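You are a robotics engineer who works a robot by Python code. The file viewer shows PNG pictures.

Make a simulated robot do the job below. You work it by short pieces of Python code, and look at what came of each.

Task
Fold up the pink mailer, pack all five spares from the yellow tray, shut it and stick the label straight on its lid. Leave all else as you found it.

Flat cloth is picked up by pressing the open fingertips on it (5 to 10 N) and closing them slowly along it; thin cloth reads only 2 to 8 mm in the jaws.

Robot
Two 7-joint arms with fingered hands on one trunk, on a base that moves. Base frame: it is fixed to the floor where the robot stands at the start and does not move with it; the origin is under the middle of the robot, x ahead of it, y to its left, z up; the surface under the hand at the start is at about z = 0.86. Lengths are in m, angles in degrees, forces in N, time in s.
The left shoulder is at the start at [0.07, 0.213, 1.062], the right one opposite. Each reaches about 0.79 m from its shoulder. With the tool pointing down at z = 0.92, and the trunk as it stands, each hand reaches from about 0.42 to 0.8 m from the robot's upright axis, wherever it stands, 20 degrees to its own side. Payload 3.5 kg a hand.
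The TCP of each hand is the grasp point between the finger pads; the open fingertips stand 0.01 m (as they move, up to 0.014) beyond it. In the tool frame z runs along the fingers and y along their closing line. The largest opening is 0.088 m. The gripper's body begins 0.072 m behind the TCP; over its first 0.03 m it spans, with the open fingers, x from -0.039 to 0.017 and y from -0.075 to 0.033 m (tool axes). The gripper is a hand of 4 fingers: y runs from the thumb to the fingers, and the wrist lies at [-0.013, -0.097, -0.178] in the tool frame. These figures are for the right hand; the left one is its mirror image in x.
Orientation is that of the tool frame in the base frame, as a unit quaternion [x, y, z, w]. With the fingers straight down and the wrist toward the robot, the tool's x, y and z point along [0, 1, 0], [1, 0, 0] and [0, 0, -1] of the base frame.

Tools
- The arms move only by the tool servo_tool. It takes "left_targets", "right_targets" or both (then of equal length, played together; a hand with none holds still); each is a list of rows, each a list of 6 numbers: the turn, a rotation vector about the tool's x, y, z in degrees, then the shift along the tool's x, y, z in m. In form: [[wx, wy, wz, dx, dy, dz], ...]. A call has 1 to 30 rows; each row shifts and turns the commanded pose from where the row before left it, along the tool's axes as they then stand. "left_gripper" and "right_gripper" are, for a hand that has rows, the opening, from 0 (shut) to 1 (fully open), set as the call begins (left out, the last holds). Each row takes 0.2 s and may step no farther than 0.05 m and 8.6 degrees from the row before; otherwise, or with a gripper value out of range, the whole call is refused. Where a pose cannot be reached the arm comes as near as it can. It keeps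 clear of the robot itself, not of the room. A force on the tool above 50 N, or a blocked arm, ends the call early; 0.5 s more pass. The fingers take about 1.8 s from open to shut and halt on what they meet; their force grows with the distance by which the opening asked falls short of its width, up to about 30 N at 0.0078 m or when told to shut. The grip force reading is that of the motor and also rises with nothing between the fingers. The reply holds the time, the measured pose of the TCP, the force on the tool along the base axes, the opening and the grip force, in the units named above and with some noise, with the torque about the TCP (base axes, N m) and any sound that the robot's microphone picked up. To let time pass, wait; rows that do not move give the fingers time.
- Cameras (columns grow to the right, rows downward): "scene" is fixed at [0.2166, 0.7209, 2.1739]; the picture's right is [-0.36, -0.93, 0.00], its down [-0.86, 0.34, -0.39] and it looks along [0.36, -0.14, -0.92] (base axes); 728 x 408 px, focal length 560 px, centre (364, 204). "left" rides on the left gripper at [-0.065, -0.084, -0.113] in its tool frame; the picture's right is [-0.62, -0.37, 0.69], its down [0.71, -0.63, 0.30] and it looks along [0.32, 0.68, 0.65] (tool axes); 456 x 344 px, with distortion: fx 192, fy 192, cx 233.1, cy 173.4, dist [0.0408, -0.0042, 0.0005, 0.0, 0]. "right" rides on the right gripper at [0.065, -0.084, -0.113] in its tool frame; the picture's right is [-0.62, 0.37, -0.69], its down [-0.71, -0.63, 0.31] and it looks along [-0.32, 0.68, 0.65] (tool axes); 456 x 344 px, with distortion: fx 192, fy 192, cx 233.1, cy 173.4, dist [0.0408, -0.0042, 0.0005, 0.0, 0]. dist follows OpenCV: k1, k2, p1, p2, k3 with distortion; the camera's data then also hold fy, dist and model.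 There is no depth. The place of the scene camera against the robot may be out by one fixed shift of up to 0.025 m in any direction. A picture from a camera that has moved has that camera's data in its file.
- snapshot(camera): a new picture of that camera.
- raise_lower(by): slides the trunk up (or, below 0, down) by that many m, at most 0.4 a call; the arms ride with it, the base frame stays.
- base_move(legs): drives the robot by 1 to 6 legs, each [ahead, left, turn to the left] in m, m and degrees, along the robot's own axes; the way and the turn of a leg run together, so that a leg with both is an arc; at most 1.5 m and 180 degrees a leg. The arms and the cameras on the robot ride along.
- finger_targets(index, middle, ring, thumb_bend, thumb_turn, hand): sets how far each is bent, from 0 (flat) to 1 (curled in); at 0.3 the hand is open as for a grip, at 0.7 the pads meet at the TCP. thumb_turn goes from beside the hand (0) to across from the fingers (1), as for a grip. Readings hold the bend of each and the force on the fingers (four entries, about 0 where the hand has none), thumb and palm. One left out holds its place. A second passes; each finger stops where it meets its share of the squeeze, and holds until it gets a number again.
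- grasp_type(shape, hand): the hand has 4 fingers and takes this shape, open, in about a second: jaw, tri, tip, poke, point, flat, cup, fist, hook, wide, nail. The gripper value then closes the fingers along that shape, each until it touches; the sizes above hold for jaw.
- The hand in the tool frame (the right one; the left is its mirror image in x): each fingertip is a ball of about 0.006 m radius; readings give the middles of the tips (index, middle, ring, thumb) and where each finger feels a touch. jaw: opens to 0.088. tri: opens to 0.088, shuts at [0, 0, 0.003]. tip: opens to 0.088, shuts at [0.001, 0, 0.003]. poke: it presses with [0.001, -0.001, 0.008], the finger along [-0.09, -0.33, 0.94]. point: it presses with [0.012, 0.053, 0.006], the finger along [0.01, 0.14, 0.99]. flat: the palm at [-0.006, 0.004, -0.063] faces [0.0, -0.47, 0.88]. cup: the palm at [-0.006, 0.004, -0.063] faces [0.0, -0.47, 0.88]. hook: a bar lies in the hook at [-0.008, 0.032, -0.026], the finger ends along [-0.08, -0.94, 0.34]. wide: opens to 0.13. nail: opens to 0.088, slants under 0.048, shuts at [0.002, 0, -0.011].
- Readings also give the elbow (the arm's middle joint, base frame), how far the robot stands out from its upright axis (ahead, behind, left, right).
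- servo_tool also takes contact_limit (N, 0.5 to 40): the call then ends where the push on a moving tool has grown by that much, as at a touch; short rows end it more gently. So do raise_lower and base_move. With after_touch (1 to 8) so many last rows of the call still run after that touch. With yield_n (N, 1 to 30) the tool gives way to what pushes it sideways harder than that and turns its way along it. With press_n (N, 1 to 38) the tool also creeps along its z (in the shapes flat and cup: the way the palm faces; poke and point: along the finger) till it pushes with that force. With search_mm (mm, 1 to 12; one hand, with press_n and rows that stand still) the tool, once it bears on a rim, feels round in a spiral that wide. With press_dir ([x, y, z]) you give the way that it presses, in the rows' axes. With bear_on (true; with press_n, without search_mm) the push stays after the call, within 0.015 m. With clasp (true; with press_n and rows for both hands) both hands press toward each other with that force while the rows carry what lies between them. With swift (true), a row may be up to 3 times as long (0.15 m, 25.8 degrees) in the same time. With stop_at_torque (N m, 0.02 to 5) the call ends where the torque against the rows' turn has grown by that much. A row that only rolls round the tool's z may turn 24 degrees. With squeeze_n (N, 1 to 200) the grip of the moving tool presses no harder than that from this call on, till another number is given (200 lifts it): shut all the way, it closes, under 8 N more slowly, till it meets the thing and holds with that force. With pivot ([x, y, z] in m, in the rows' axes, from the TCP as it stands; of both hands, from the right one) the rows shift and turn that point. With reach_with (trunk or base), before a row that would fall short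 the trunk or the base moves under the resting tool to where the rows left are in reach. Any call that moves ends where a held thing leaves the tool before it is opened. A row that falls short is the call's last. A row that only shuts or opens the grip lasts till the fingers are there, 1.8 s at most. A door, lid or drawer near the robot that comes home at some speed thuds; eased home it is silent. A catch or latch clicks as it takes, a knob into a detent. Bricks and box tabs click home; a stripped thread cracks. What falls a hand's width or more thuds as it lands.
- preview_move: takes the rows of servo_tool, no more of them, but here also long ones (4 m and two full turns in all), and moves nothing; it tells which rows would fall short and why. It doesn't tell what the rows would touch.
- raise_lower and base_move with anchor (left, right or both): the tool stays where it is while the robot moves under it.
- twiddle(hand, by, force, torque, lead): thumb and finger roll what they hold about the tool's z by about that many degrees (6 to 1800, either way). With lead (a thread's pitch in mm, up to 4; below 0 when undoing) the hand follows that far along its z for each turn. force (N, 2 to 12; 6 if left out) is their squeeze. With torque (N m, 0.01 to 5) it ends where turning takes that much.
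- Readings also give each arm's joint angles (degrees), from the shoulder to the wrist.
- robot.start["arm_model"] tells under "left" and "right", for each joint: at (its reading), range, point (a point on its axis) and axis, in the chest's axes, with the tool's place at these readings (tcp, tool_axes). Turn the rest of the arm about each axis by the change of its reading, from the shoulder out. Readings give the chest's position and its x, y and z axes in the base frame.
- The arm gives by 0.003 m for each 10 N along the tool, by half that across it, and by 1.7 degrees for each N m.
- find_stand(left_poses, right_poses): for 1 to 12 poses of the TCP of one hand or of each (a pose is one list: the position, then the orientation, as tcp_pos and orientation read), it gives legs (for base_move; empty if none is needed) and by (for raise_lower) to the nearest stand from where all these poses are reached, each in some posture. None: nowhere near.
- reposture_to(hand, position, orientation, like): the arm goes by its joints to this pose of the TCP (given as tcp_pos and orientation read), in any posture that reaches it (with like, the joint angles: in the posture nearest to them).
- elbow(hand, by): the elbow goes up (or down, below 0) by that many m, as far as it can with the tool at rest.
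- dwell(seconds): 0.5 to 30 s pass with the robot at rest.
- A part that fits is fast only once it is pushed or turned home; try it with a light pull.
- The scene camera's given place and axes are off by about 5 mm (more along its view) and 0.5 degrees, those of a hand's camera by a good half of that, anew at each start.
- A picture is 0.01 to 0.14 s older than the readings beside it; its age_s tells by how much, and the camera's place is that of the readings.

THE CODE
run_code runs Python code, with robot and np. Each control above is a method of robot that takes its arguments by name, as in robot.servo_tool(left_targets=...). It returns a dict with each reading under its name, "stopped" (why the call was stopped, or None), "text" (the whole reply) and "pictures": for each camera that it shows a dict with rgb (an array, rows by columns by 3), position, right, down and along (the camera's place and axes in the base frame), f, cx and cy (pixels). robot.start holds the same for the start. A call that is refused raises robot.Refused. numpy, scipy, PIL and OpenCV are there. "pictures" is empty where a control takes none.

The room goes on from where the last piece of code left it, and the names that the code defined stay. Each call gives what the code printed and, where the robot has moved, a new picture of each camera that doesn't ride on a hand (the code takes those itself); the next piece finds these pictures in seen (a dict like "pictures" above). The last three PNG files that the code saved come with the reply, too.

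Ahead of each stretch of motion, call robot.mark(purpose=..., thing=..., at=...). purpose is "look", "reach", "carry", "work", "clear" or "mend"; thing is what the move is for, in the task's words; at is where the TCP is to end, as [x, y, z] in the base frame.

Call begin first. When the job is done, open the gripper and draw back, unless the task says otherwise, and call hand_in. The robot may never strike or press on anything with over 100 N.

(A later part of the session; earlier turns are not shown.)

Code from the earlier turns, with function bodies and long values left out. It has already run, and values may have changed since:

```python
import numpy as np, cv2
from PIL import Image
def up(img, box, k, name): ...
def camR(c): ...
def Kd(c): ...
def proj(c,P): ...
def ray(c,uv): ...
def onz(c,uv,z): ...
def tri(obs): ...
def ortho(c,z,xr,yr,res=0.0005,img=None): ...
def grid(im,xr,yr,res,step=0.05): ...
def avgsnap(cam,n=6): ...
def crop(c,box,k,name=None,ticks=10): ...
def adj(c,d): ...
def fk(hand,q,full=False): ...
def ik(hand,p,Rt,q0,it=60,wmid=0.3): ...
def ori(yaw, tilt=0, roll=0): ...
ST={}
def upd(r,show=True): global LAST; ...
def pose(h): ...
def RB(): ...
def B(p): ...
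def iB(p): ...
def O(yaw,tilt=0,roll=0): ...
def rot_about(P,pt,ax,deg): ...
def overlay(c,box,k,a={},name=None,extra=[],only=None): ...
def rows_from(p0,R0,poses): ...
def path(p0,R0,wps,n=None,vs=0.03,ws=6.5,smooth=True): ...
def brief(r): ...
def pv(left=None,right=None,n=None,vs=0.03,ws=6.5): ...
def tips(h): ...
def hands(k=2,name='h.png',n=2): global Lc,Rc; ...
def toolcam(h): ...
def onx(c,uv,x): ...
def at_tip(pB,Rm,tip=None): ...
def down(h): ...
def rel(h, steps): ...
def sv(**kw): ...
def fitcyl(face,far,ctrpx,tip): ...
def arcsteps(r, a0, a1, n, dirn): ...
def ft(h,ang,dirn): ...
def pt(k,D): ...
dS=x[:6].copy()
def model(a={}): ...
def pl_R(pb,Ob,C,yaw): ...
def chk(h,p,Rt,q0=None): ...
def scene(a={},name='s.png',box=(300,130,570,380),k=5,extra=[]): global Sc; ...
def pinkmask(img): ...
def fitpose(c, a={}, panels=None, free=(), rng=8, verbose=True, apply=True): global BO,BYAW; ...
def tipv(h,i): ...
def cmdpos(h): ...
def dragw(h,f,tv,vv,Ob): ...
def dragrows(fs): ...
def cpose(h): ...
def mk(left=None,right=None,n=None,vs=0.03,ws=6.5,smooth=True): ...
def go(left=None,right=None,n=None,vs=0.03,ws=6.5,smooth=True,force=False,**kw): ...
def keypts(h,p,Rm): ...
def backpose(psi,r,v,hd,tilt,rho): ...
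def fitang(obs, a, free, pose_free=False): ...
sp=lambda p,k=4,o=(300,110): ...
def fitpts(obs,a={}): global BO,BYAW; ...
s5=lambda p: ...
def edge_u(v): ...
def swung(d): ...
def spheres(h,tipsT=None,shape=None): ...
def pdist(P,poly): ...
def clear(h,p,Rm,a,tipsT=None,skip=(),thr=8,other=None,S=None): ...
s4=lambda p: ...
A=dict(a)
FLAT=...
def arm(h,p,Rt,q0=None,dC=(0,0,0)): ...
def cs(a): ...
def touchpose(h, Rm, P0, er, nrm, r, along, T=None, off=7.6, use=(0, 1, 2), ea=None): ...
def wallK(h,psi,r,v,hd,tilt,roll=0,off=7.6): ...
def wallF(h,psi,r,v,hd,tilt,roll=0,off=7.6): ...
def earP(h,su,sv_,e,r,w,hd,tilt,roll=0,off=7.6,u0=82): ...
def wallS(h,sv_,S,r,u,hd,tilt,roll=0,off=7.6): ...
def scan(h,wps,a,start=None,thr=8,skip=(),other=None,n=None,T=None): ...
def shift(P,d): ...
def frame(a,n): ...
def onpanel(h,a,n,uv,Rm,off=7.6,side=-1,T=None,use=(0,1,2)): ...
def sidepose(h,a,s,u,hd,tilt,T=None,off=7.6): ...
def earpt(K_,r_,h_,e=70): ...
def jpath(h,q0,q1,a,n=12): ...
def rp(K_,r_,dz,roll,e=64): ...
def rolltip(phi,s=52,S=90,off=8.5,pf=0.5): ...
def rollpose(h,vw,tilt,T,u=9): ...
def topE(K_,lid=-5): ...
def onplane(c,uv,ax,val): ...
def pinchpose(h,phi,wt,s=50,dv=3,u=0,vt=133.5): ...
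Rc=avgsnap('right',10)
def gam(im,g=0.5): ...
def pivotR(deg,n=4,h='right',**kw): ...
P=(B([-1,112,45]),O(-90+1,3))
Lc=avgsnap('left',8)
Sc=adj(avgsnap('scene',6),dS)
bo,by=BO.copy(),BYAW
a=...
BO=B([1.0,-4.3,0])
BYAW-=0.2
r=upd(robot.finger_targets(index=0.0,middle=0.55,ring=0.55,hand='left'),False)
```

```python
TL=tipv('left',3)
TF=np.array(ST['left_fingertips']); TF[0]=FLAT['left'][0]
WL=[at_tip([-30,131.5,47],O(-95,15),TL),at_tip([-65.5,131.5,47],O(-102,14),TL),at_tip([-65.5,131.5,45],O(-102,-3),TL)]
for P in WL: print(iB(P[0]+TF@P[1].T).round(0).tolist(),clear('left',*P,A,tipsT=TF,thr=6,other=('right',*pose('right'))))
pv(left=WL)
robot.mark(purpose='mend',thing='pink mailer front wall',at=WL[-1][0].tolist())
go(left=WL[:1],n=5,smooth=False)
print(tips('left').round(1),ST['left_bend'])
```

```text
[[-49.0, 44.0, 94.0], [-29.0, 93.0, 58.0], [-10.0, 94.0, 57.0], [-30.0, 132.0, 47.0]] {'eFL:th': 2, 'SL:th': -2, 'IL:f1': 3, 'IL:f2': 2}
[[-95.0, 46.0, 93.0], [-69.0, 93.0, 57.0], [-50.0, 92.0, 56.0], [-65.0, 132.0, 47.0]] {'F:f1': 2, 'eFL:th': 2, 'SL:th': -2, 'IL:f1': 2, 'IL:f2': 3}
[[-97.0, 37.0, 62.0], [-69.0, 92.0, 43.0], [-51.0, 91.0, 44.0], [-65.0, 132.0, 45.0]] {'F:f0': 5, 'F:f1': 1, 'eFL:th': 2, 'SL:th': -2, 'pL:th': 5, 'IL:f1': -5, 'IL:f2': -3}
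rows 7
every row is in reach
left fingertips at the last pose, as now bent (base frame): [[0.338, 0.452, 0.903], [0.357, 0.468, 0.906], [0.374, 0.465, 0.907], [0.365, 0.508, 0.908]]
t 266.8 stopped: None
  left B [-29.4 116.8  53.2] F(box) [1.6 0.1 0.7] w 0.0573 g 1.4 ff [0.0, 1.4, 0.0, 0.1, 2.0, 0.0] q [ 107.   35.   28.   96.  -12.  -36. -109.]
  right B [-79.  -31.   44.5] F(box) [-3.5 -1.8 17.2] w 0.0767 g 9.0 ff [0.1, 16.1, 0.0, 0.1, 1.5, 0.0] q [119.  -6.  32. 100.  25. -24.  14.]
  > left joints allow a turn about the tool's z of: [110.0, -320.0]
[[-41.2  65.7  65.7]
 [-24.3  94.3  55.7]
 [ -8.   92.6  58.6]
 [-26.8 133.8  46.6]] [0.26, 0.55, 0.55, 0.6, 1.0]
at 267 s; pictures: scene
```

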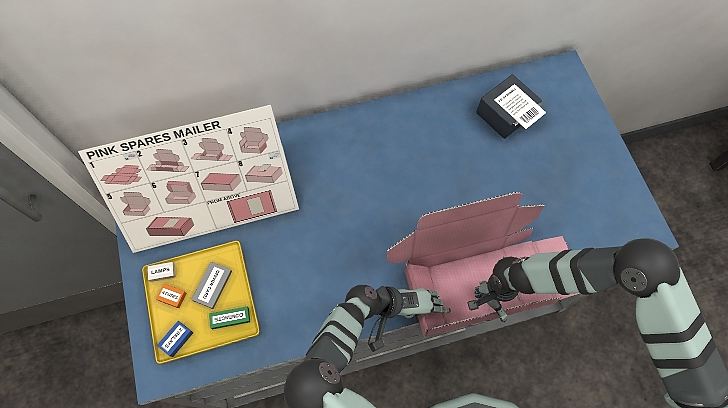

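```python
r=upd(robot.finger_targets(index=0.0,hand='left'),False); brief(r)
print(tips('left').round(1),ST['left_bend'],ST['left_fingertips'],iB(cmdpos('left')).round(1),iB(WL[0][0]).round(1))
hands()
```

```text
t 268.0 stopped: None
  left B [-31.5 115.4  52.7] F(box) [-0.  -0.7  1.2] w 0.0833 g 2.3 ff [0.1, 2.2, 0.0, 0.0, 1.8, 0.0] q [ 107.   35.   28.   96.  -12.  -36. -109.]
  right B [-79.1 -31.1  44.6] F(box) [-2.5 -0.8 16.4] w 0.0767 g 8.7 ff [0.0, 15.7, 0.1, 0.0, 1.3, 0.1] q [119.  -6.  31. 100.  25. -24.  14.]
[[-48.1  45.5  90. ]
 [-24.8  95.4  53.4]
 [-10.1  91.   58. ]
 [-28.9 132.3  46.1]] [0.04, 0.58, 0.55, 0.51, 1.0] [[-0.0104, 0.0782, -0.0178], [0.0084, 0.0188, 0.0043], [0.0234, 0.023, 0.0006], [0.0011, -0.0182, 0.002]] [-31.3 115.6  53.6] [-32.2 116.2  52.9]
at 268 s; pictures: scene, h.png
```

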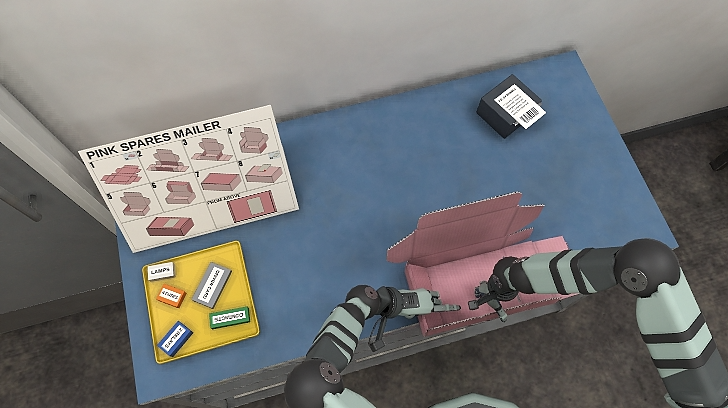

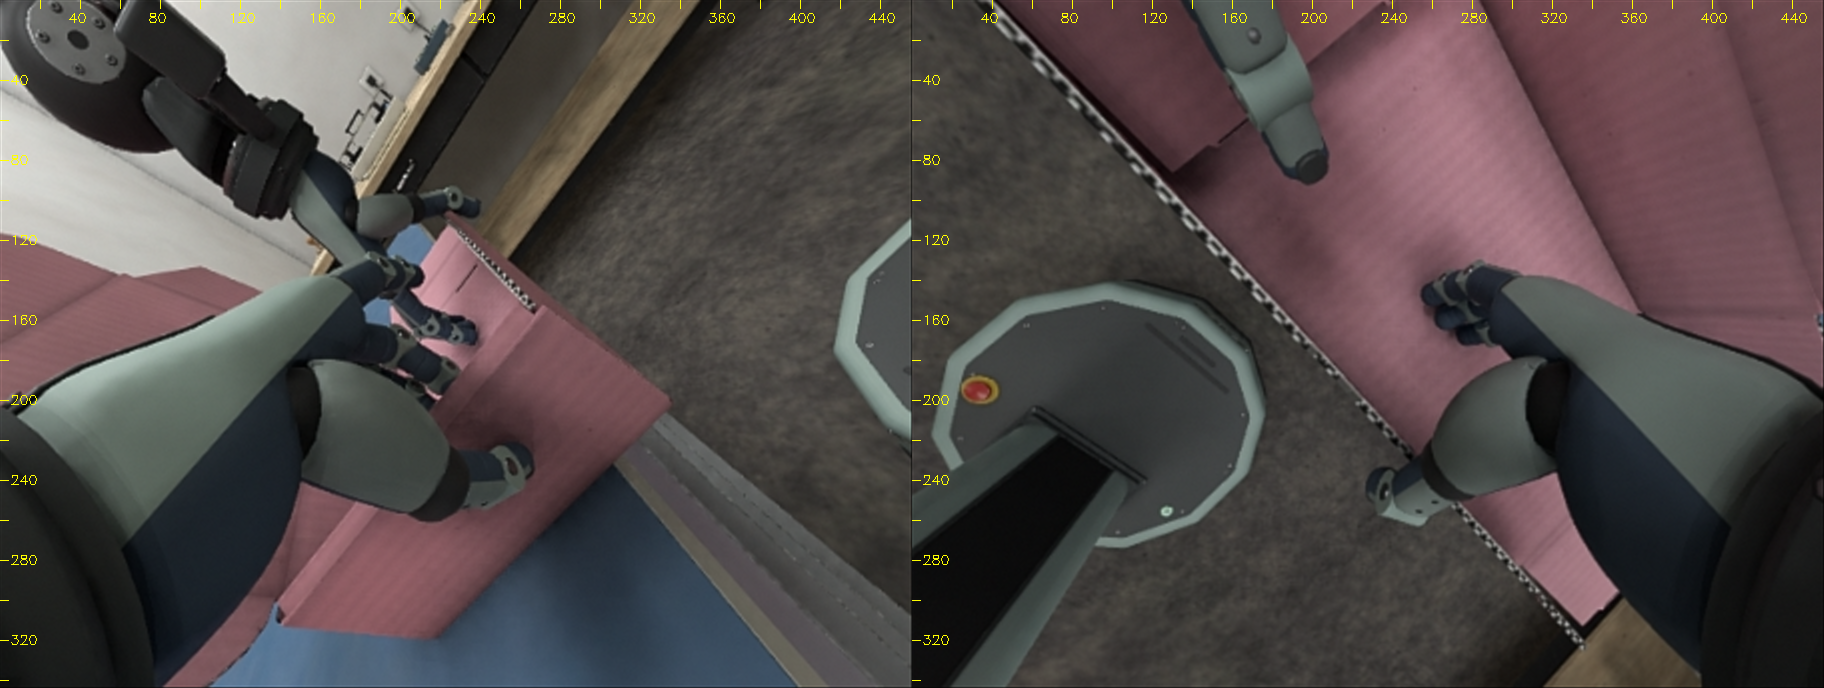

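```python
TL=tipv('left',3); TF=np.array(ST['left_fingertips'])
WL=[at_tip([-63.5,131.7,47],O(-102,15),TL),at_tip([-63.5,131.7,45],O(-102,-1),TL)]
for P in WL: print(iB(P[0]+TF@P[1].T).round(0).tolist(),clear('left',*P,dict(A,F=89),tipsT=TF,thr=6,other=('right',*pose('right'))))
go(left=WL,n=8,smooth=False)
print(tips('left').round(1),ST['left_bend'],ST['left_touch'])
hands()
```

```text
[[-93.0, 48.0, 91.0], [-64.0, 95.0, 54.0], [-50.0, 88.0, 59.0], [-64.0, 132.0, 47.0]] {'eFL:th': 2, 'SL:th': -2, 'IL:f1': 0}
[[-95.0, 39.0, 63.0], [-64.0, 94.0, 42.0], [-50.0, 87.0, 46.0], [-64.0, 132.0, 45.0]] {'F:f0': 1, 'eFL:th': 2, 'SL:th': -2, 'pL:th': 6, 'IL:f1': -7, 'IL:f2': 1}
t 270.0 stopped: None
  left B [-68.9 116.9  48.3] F(box) [1.4 0.2 2.8] w 0.0835 g 2.3 ff [0.0, 3.0, 0.0, 0.0, 1.5, 0.0] q [ 117.   24.   22.  107.   -3.  -27. -110.]
  right B [-79.2 -31.3  44.6] F(box) [-1.7 -0.1 17.1] w 0.077 g 8.5 ff [0.0, 15.8, 0.0, 0.0, 2.1, 0.1] q [119.  -6.  32. 100.  25. -24.  14.]
  > left joints allow a turn about the tool's z of: [90.0, -80.0]
[[-95.5  42.3  64.7]
 [-63.3  99.3  44.1]
 [-50.9  89.5  47.2]
 [-64.1 134.5  46.6]] [0.04, 0.61, 0.55, 0.51, 1.0] [None, [0.0072, 0.0128, 0.0078], None, [0.0021, -0.013, 0.0019]]
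at 270 s; pictures: scene, h.png
```

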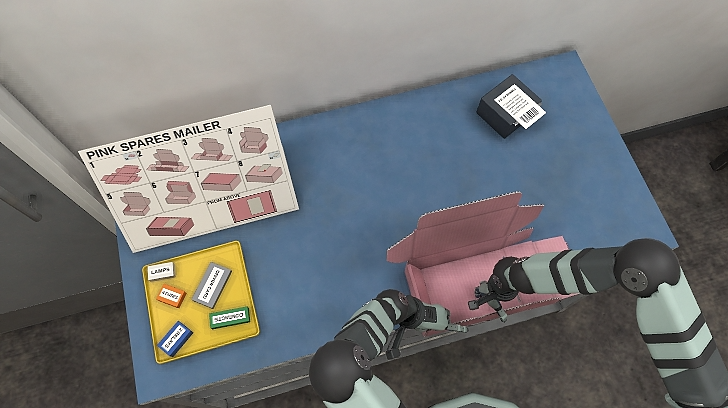

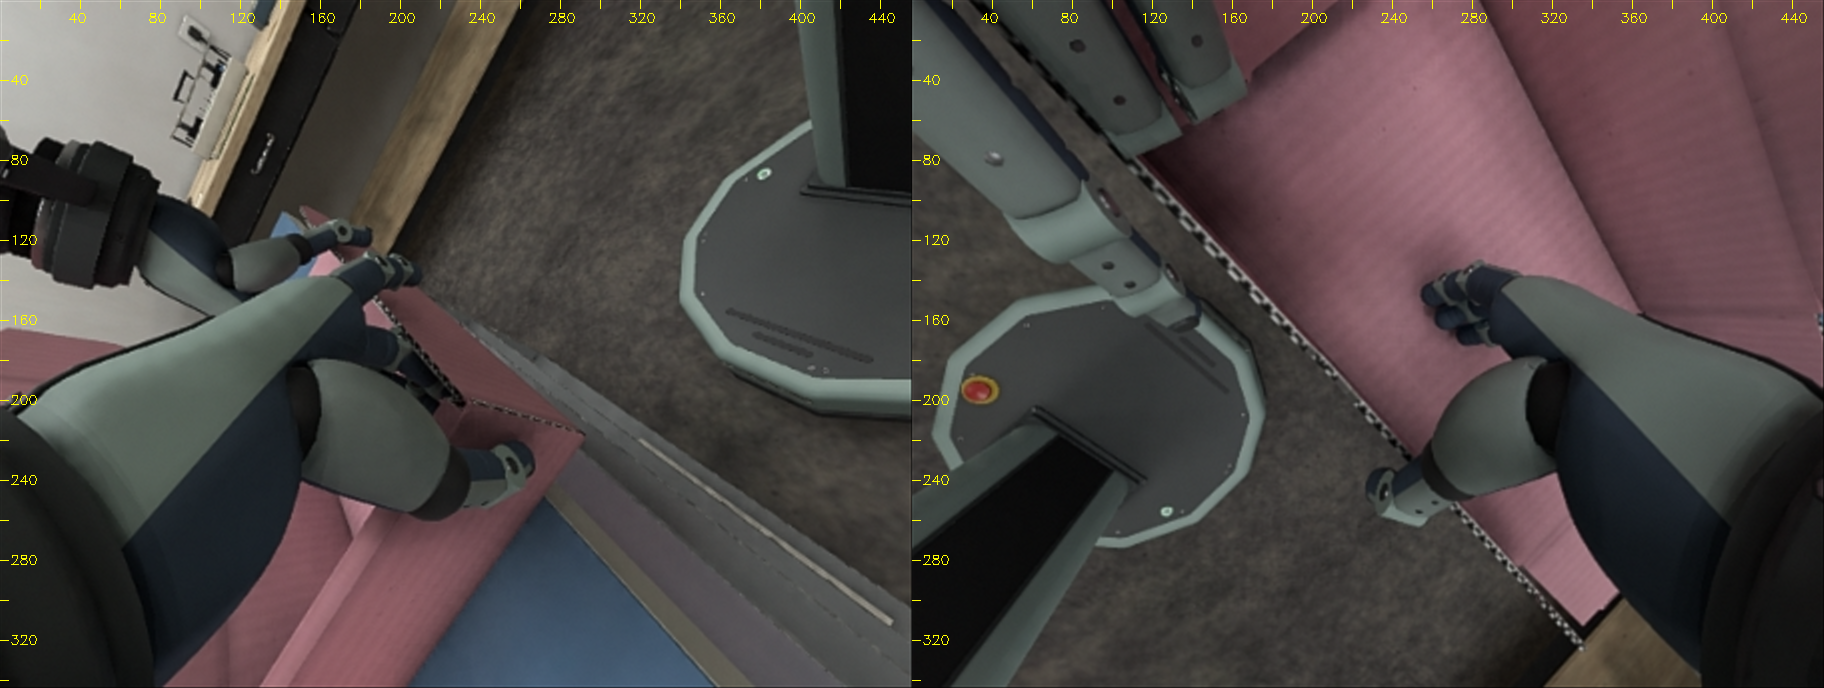

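```python
Lc=avgsnap('left',8)
Image.fromarray(gam(crop(Lc,(160,110,310,260),8),0.6)).save('z.png')
Sc=adj(avgsnap('scene',6),dS)
a=fitpose(Sc,A,panels=['SR','pR','IR','eKR','dR','T','dL'],free=('K','lid'),apply=False)
print({k:round(float(v),1) for k,v in a.items()}); A.update(K=float(a['K']),lid=float(a['lid']))
P=model(A)['T']; print('tuck top',((P[2]+P[3])/2).round(1))
print(iB(cmdpos('left')).round(1))
```

```text
fit [-0.9 -1.6  0.2 84.3 -0.5] n 92 med 0.13
{'K': 84.3, 'lid': -0.5, 'eKR': -7.0, 'eKL': 90.0, 'dL': 15.0, 'dR': 0.0, 'F': 91.5, 'eFL': 90.0, 'SL': 89.5, 'pL': 55.0, 'IL': 90.0, 'T': 1.0}
tuck top [111.7   0.  296. ]
[-68.3 114.3  47.1]
at 270 s; pictures: scene, z.png
```

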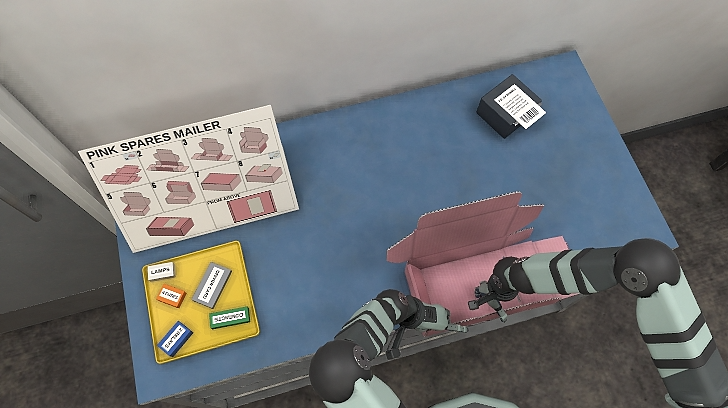

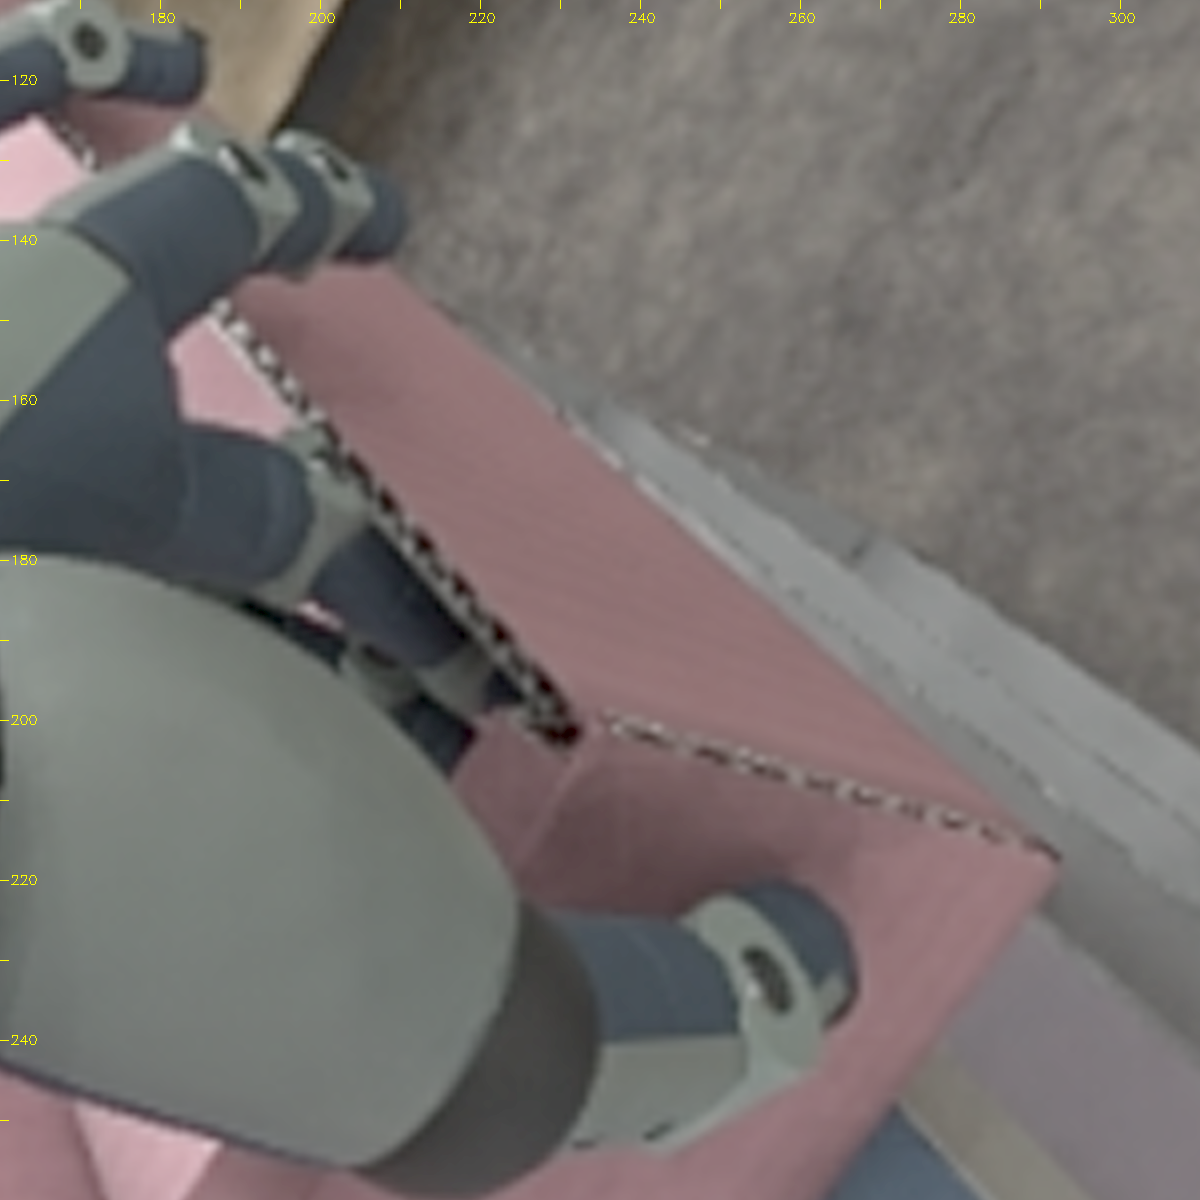

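```python
r=upd(robot.finger_targets(middle=0.53,ring=0.53,hand='left'),False); brief(r)
print(tips('left').round(1),ST['left_bend'])
Tm=np.array([-0.0095,0.0711,-0.0103])
W=[at_tip([-19,-42,30],O(0,-41),Tm),at_tip([0,-42,130],O(0,-34),Tm),at_tip([55,-42,290],O(0,-24),Tm),at_tip([95,-42,318],O(0,-22),Tm),at_tip([136,-42,314],O(0,-22),Tm),at_tip([138,-42,281],O(0,-22),Tm)]
TW=[[0.0059,0.0711,-0.0123],[-0.0095,0.0711,-0.0103],[-0.0234,0.0714,-0.0138],[-0.0001,-0.0708,-0.0132]]
scan('right',W,A,thr=8,other=('left',*pose('left')),T=TW)
pv(right=W+[at_tip([82,-42,283],O(0,-22),Tm)])
```

```text
t 271.3 stopped: None
  left B [-68.7 114.4  46.7] F(box) [ 1.2 -0.6  1.4] w 0.0892 g 2.1 ff [0.1, 3.3, 0.1, 0.0, 1.7, 0.0] q [ 117.   24.   22.  107.   -3.  -26. -110.]
  right B [-80.  -30.7  45.2] F(box) [-3.5 -0.5 18.2] w 0.0773 g 10.1 ff [0.1, 15.2, 0.1, 0.1, 4.2, 0.0] q [119.  -6.  32. 100.  25. -24.  14.]
[[-95.9  36.1  66.2]
 [-66.8  86.7  41. ]
 [-50.5  85.3  46.3]
 [-64.5 132.9  44.2]] [0.0, 0.5, 0.53, 0.48, 1.0]
rows 17
every row is in reach
right fingertips at the last pose, as now bent (base frame): [[0.499, 0.329, 1.145], [0.497, 0.315, 1.143], [0.496, 0.301, 1.146], [0.411, 0.314, 1.168]]
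at 271 s; pictures: scene
```

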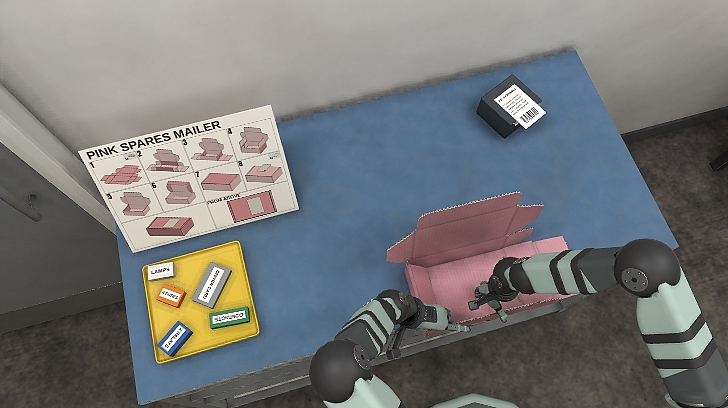

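```python
robot.mark(purpose='reach',thing='pink mailer lid',at=W[-1][0].tolist())
go(right=W,right_gripper=1.0,vs=0.035)
print(tips('right').round(1),tips('left').round(1),ST['left_touch'])
hands()
Sc=adj(avgsnap('scene',6),dS)
a=fitpose(Sc,A,panels=['SR','pR','IR','eKR','dR','T','dL'],free=('K','lid'),apply=False)
```

```text
t 274.3 stopped: None
  left B [-68.  114.   46.7] F(box) [ 0.   0.6 -0.4] w 0.0881 g 1.6 ff [0.8, 1.5, 0.0, 0.1, 1.4, 0.0] q [ 117.   24.   22.  107.   -3.  -26. -111.]
  right B [ 76.3 -32.8 293.6] F(box) [0.6 0.7 0.7] w 0.1289 g 0.0 ff [0.0, 0.0, 0.0, 0.0, 0.0, 0.1] q [142.  -8.  28.  74.  29. -52.   2.]
  > right joints allow a turn about the tool's z of: [10.0, -90.0]
[[146.3 -26.9 276. ]
 [145.6 -41.8 275.8]
 [147.1 -56.2 277.3]
 [ 16.9 -33.  333.9]] [[-95.9  37.3  67.1]
 [-66.1  90.3  40.2]
 [-49.9  84.8  46.3]
 [-63.8 131.1  44.2]] [[-0.0053, 0.0702, -0.0279], [0.0061, 0.0185, 0.0088], None, [0.0004, -0.0134, 0.0031]]
fit [-0.9 -1.9  0.3 84.3 -0.5] n 70 med 0.14
at 274 s; pictures: scene, h.png
```

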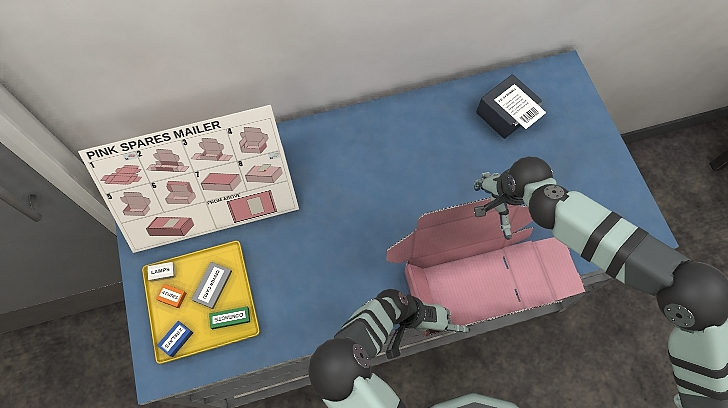

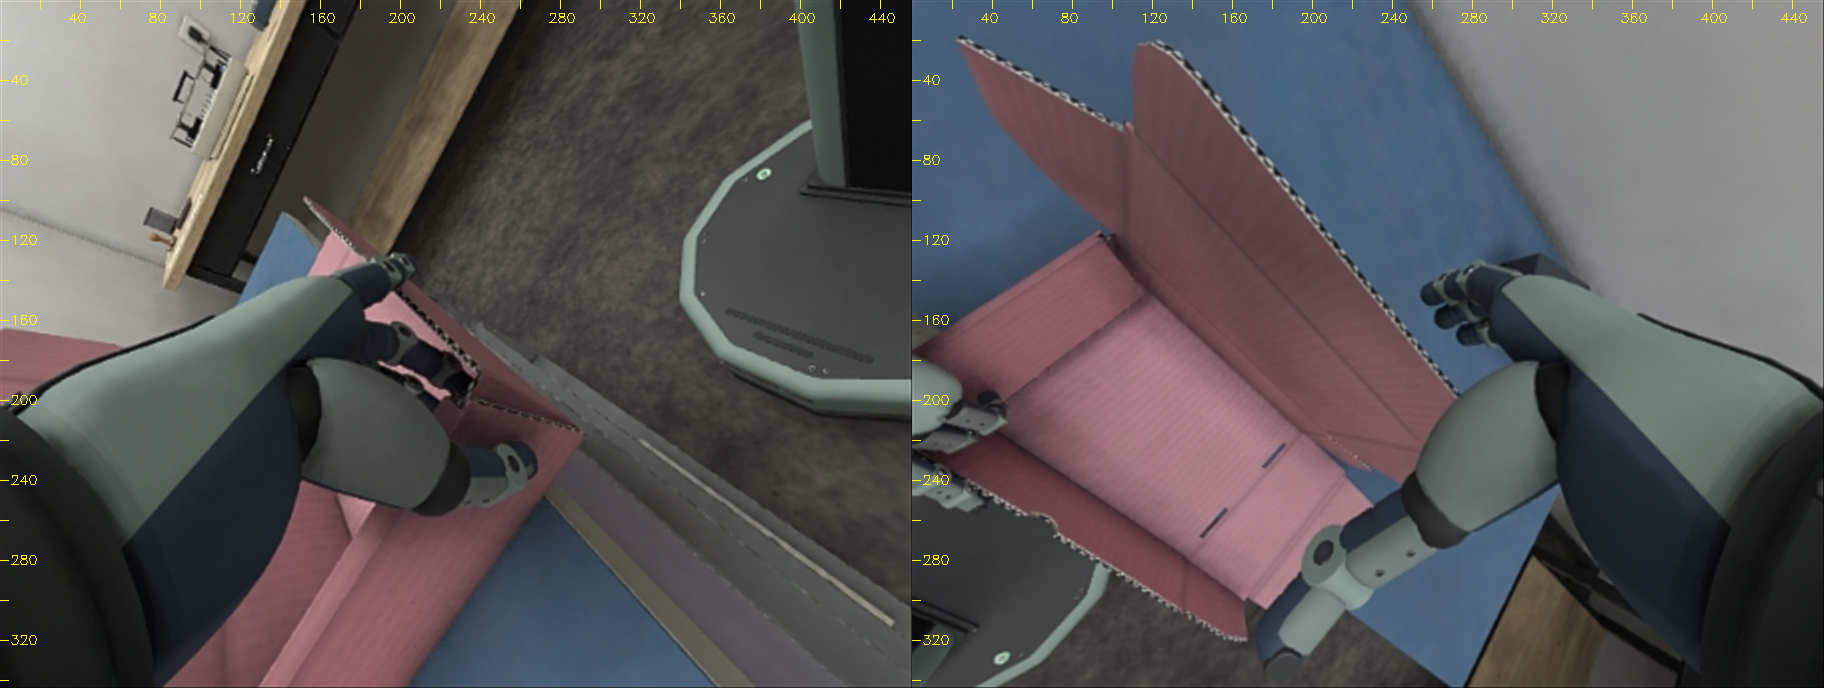

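```python
P=at_tip([83,-42,281],O(0,-22),Tm); PL=shift(cpose('left'),[2,0,0])
robot.mark(purpose='work',thing='pink mailer back wall',at=P[0].tolist())
go(right=[P],left=[PL],n=6)
print(tips('right').round(1),ST['right_touch'],tips('left').round(1),ST['left_touch'])
hands()
Sc=adj(avgsnap('scene',6),dS)
a=fitpose(Sc,dict(A,K=89,lid=4),panels=['SR','pR','IR','eKR','dR','T','dL'],free=('K','lid'),apply=False)
Image.fromarray(gam(crop(Rc,(60,80,180,200),8),0.6)).save('z.png')
```

```text
t 276.0 stopped: None
  left B [-65.2 114.4  46.9] F(box) [-1.   1.   1.4] w 0.0941 g 2.3 ff [0.5, 1.7, 0.0, 0.0, 1.8, 0.0] q [ 117.   24.   22.  106.   -3.  -27. -110.]
  right B [ 12.1 -31.4 298.3] F(box) [ 0.7 -0.1  0.3] w 0.1289 g 0.1 ff [0.0, 0.1, 0.1, 0.0, 0.0, 0.1] q [152.  -3.  35.  94.  30. -43.   9.]
  > left joints allow a turn about the tool's z of: [90.0, -80.0]
  > right joints allow a turn about the tool's z of: [20.0, -100.0]
[[ 82.7 -25.6 283.1]
 [ 82.  -40.5 282.8]
 [ 83.5 -54.9 284.4]
 [-48.6 -31.4 336.6]] [None, [-0.007, 0.073, -0.0065], None, [-0.0154, -0.018, -0.0223]] [[-90.6  31.5  73.6]
 [-63.8  93.   38.2]
 [-47.   85.2  46.5]
 [-61.  131.5  44.4]] [[-0.0028, 0.0807, -0.0279], [0.0065, 0.0168, 0.0099], None, [0.0012, -0.0131, 0.0034]]
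fit [11.9 -3.9 -0.  99.2 -7.1] n 43 med 0.13
at 276 s; pictures: scene, h.png, z.png
```

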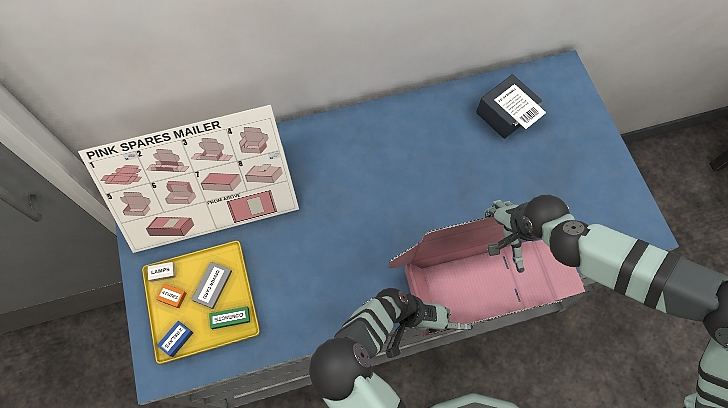

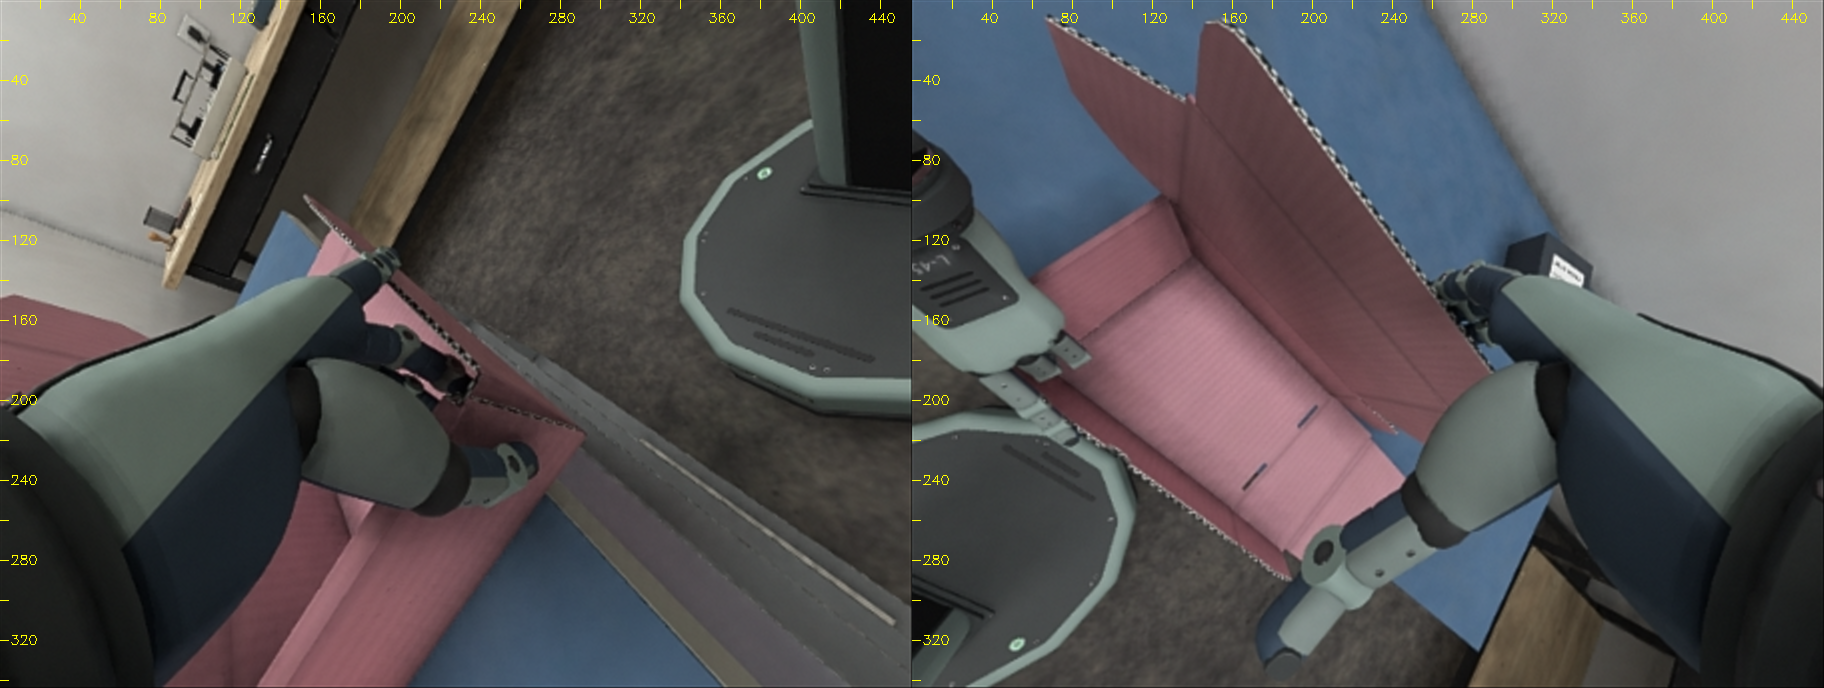

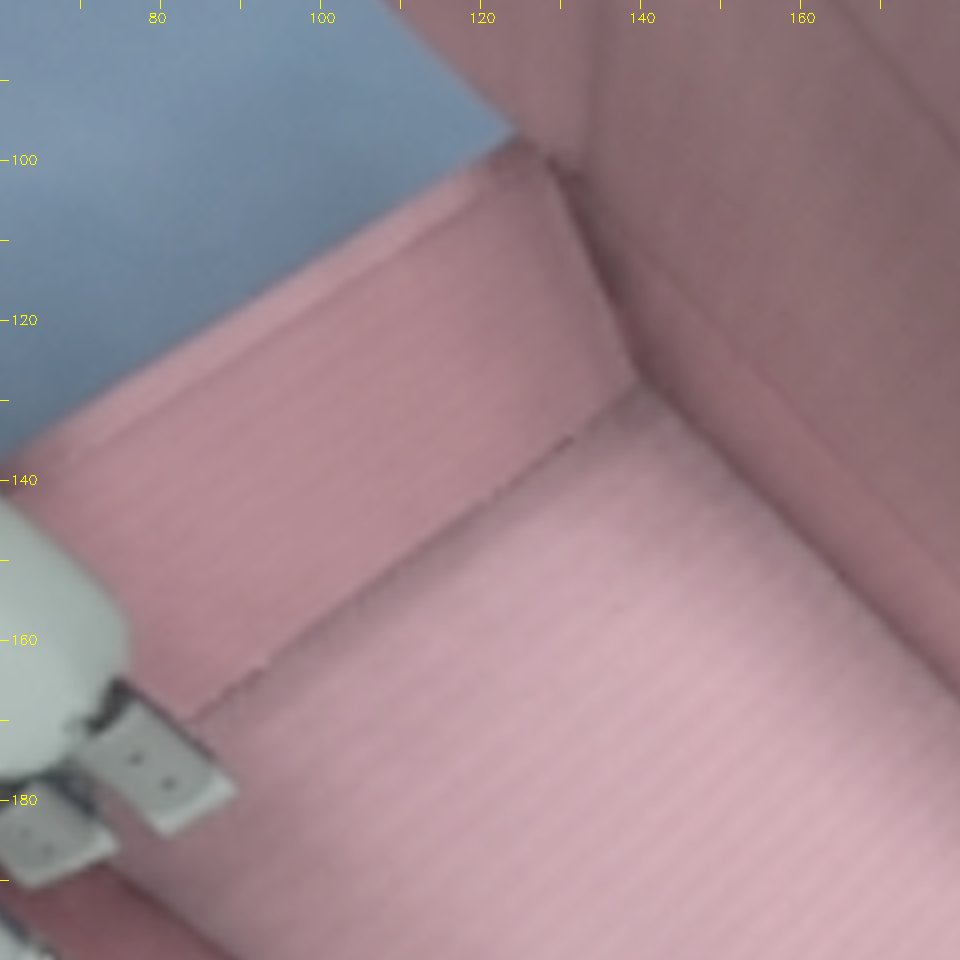

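```python
Rc=avgsnap('right',8); Lc=avgsnap('left',6)
Image.fromarray(np.hstack([gam(overlay(Rc,(60,0,300,300),4,dict(A,K=90,lid=2,F=87)),0.7),gam(crop(Rc,(60,0,300,300),4),0.7)])).save('o.png')
Sc=adj(avgsnap('scene',6),dS)
Image.fromarray(np.hstack([overlay(Sc,(380,200,500,340),7,dict(A,K=90,lid=2,F=87)),crop(Sc,(380,200,500,340),7)])).save('s.png')
print(ST['left_fingertips'],ST['left_bend'])
```

```text
[[-0.0075, 0.086, -0.028], [0.0059, 0.0207, 0.0084], [0.0239, 0.0247, -0.0001], [0.0005, -0.0176, 0.0028]] [0.0, 0.53, 0.53, 0.47, 1.0]
at 276 s; pictures: o.png, s.png
```

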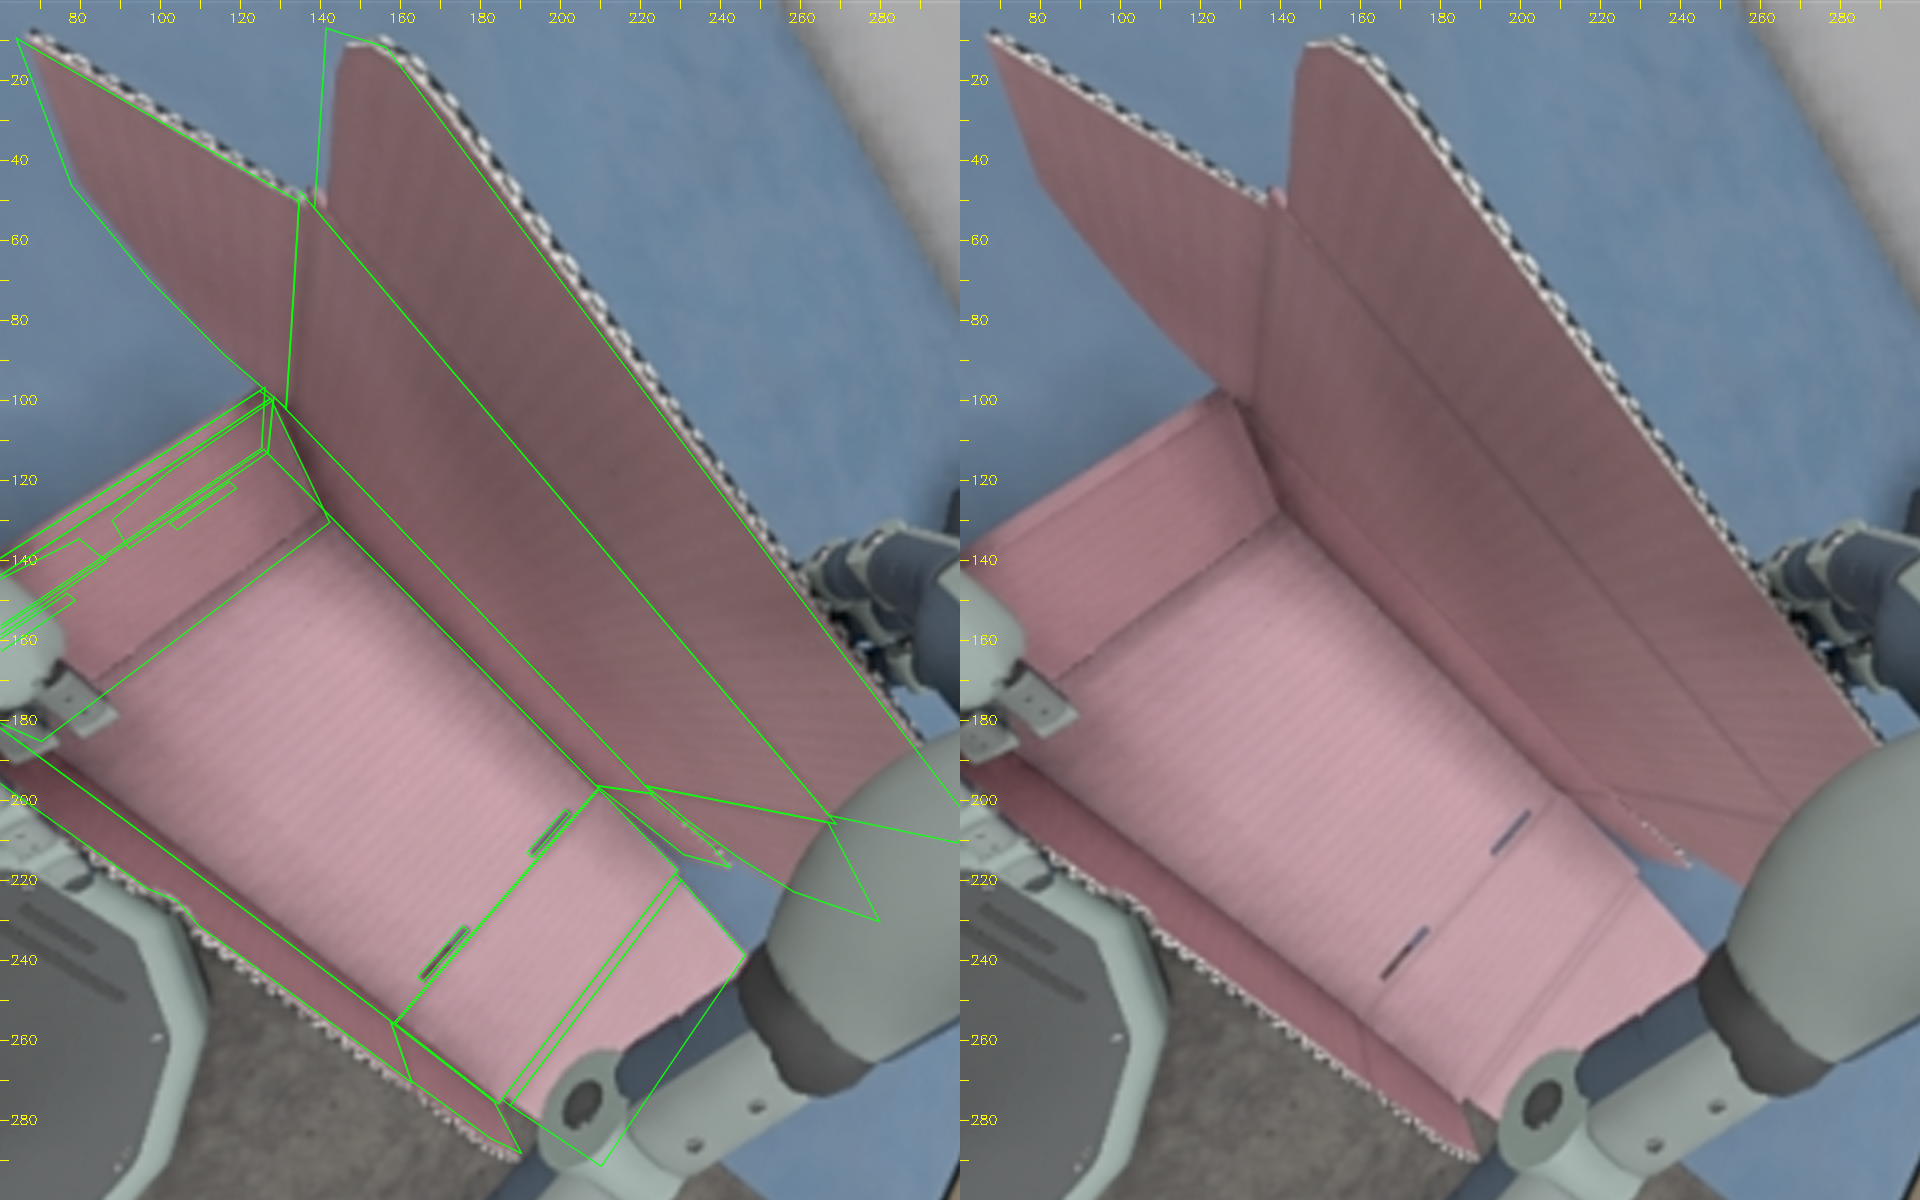

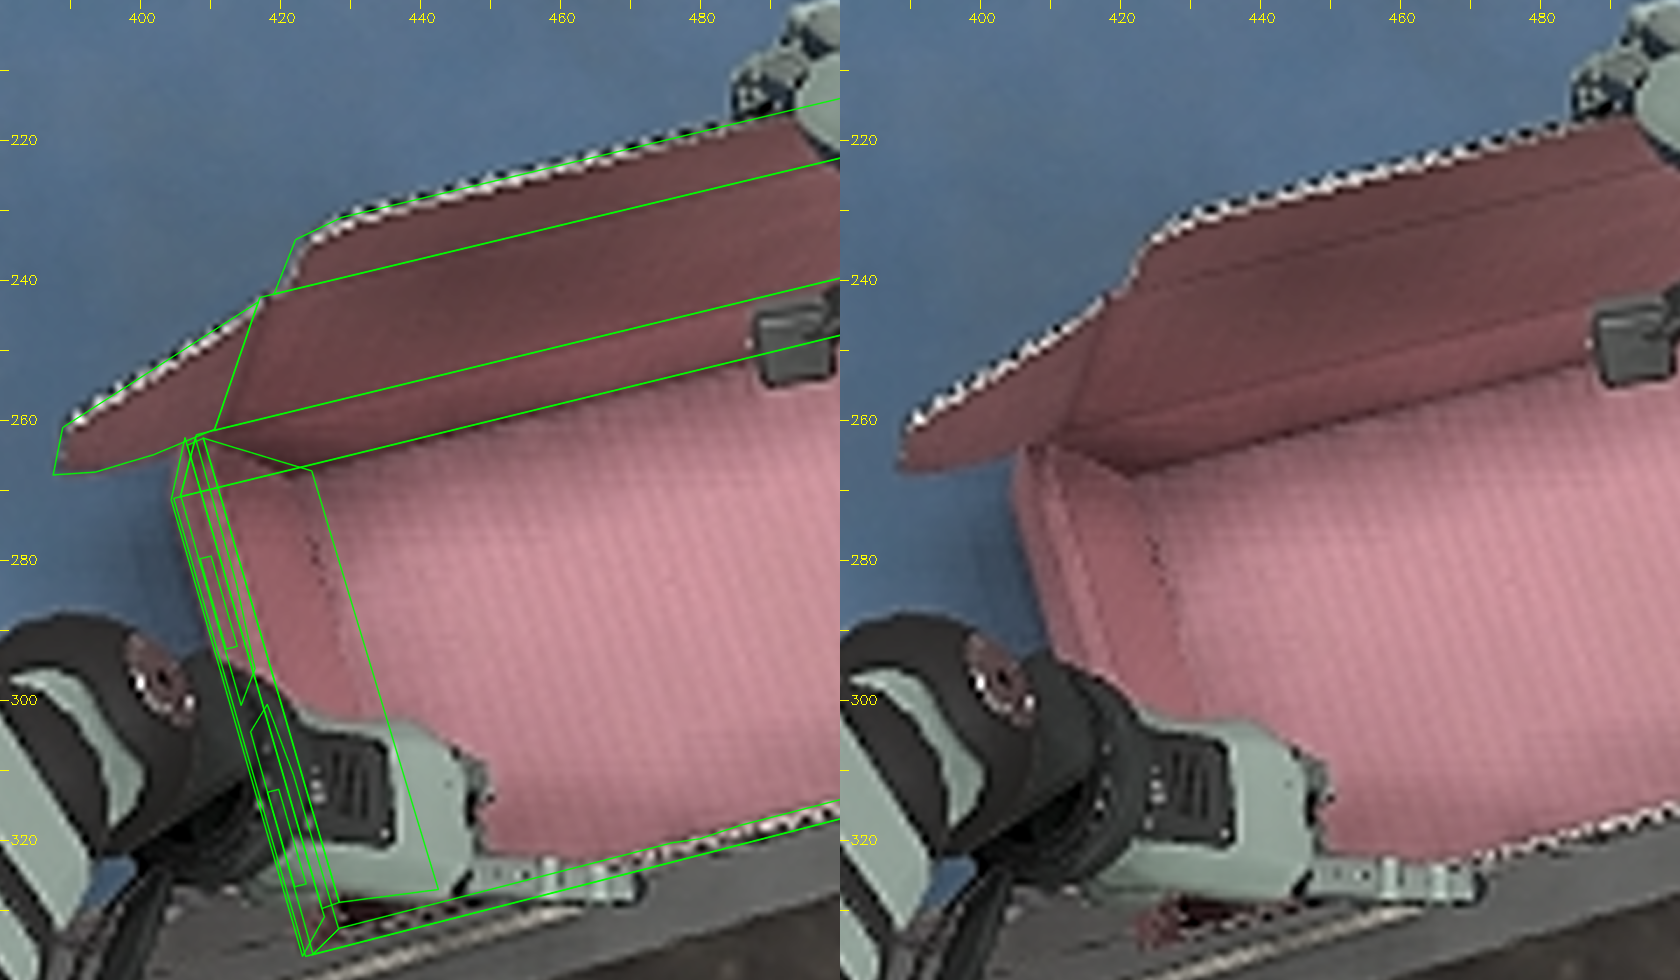

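```python
robot.mark(purpose='work',thing='pink mailer left inner wall',at=pose('left')[0].tolist())
r=upd(robot.finger_targets(index=0.12,middle=0.76,ring=0.76,hand='left'),False); brief(r)
print(tips('left').round(1),ST['left_bend'],ST['left_touch'])
hands()
Image.fromarray(np.hstack([gam(crop(Rc,(40,80,160,200),7),0.6),gam(crop(Lc,(170,130,290,250),7),0.6)])).save('z.png')
```

```text
t 277.8 stopped: None
  left B [-67.  114.1  45.9] F(box) [-1.1  0.4 -0.9] w 0.0753 g 2.9 ff [0.7, 0.0, 3.0, 0.1, 2.6, 0.1] q [ 117.   24.   22.  107.   -3.  -27. -110.]
  right B [ 12.1 -31.3 298.6] F(box) [-0.4  0.7  0.3] w 0.1289 g 0.1 ff [0.0, 0.3, 0.0, 0.0, 0.0, 0.0] q [152.  -3.  35.  94.  30. -43.   9.]
[[-88.5  48.2  54. ]
 [-60.4 102.4  41. ]
 [-44.9 111.5  54.2]
 [-62.3 133.2  42.8]] [0.13, 0.66, 0.75, 0.59, 1.0] [[-0.0024, 0.0558, -0.0267], None, [0.0186, -0.0075, -0.0056], [0.0023, -0.0151, 0.0023]]
at 278 s; pictures: scene, h.png, z.png
```

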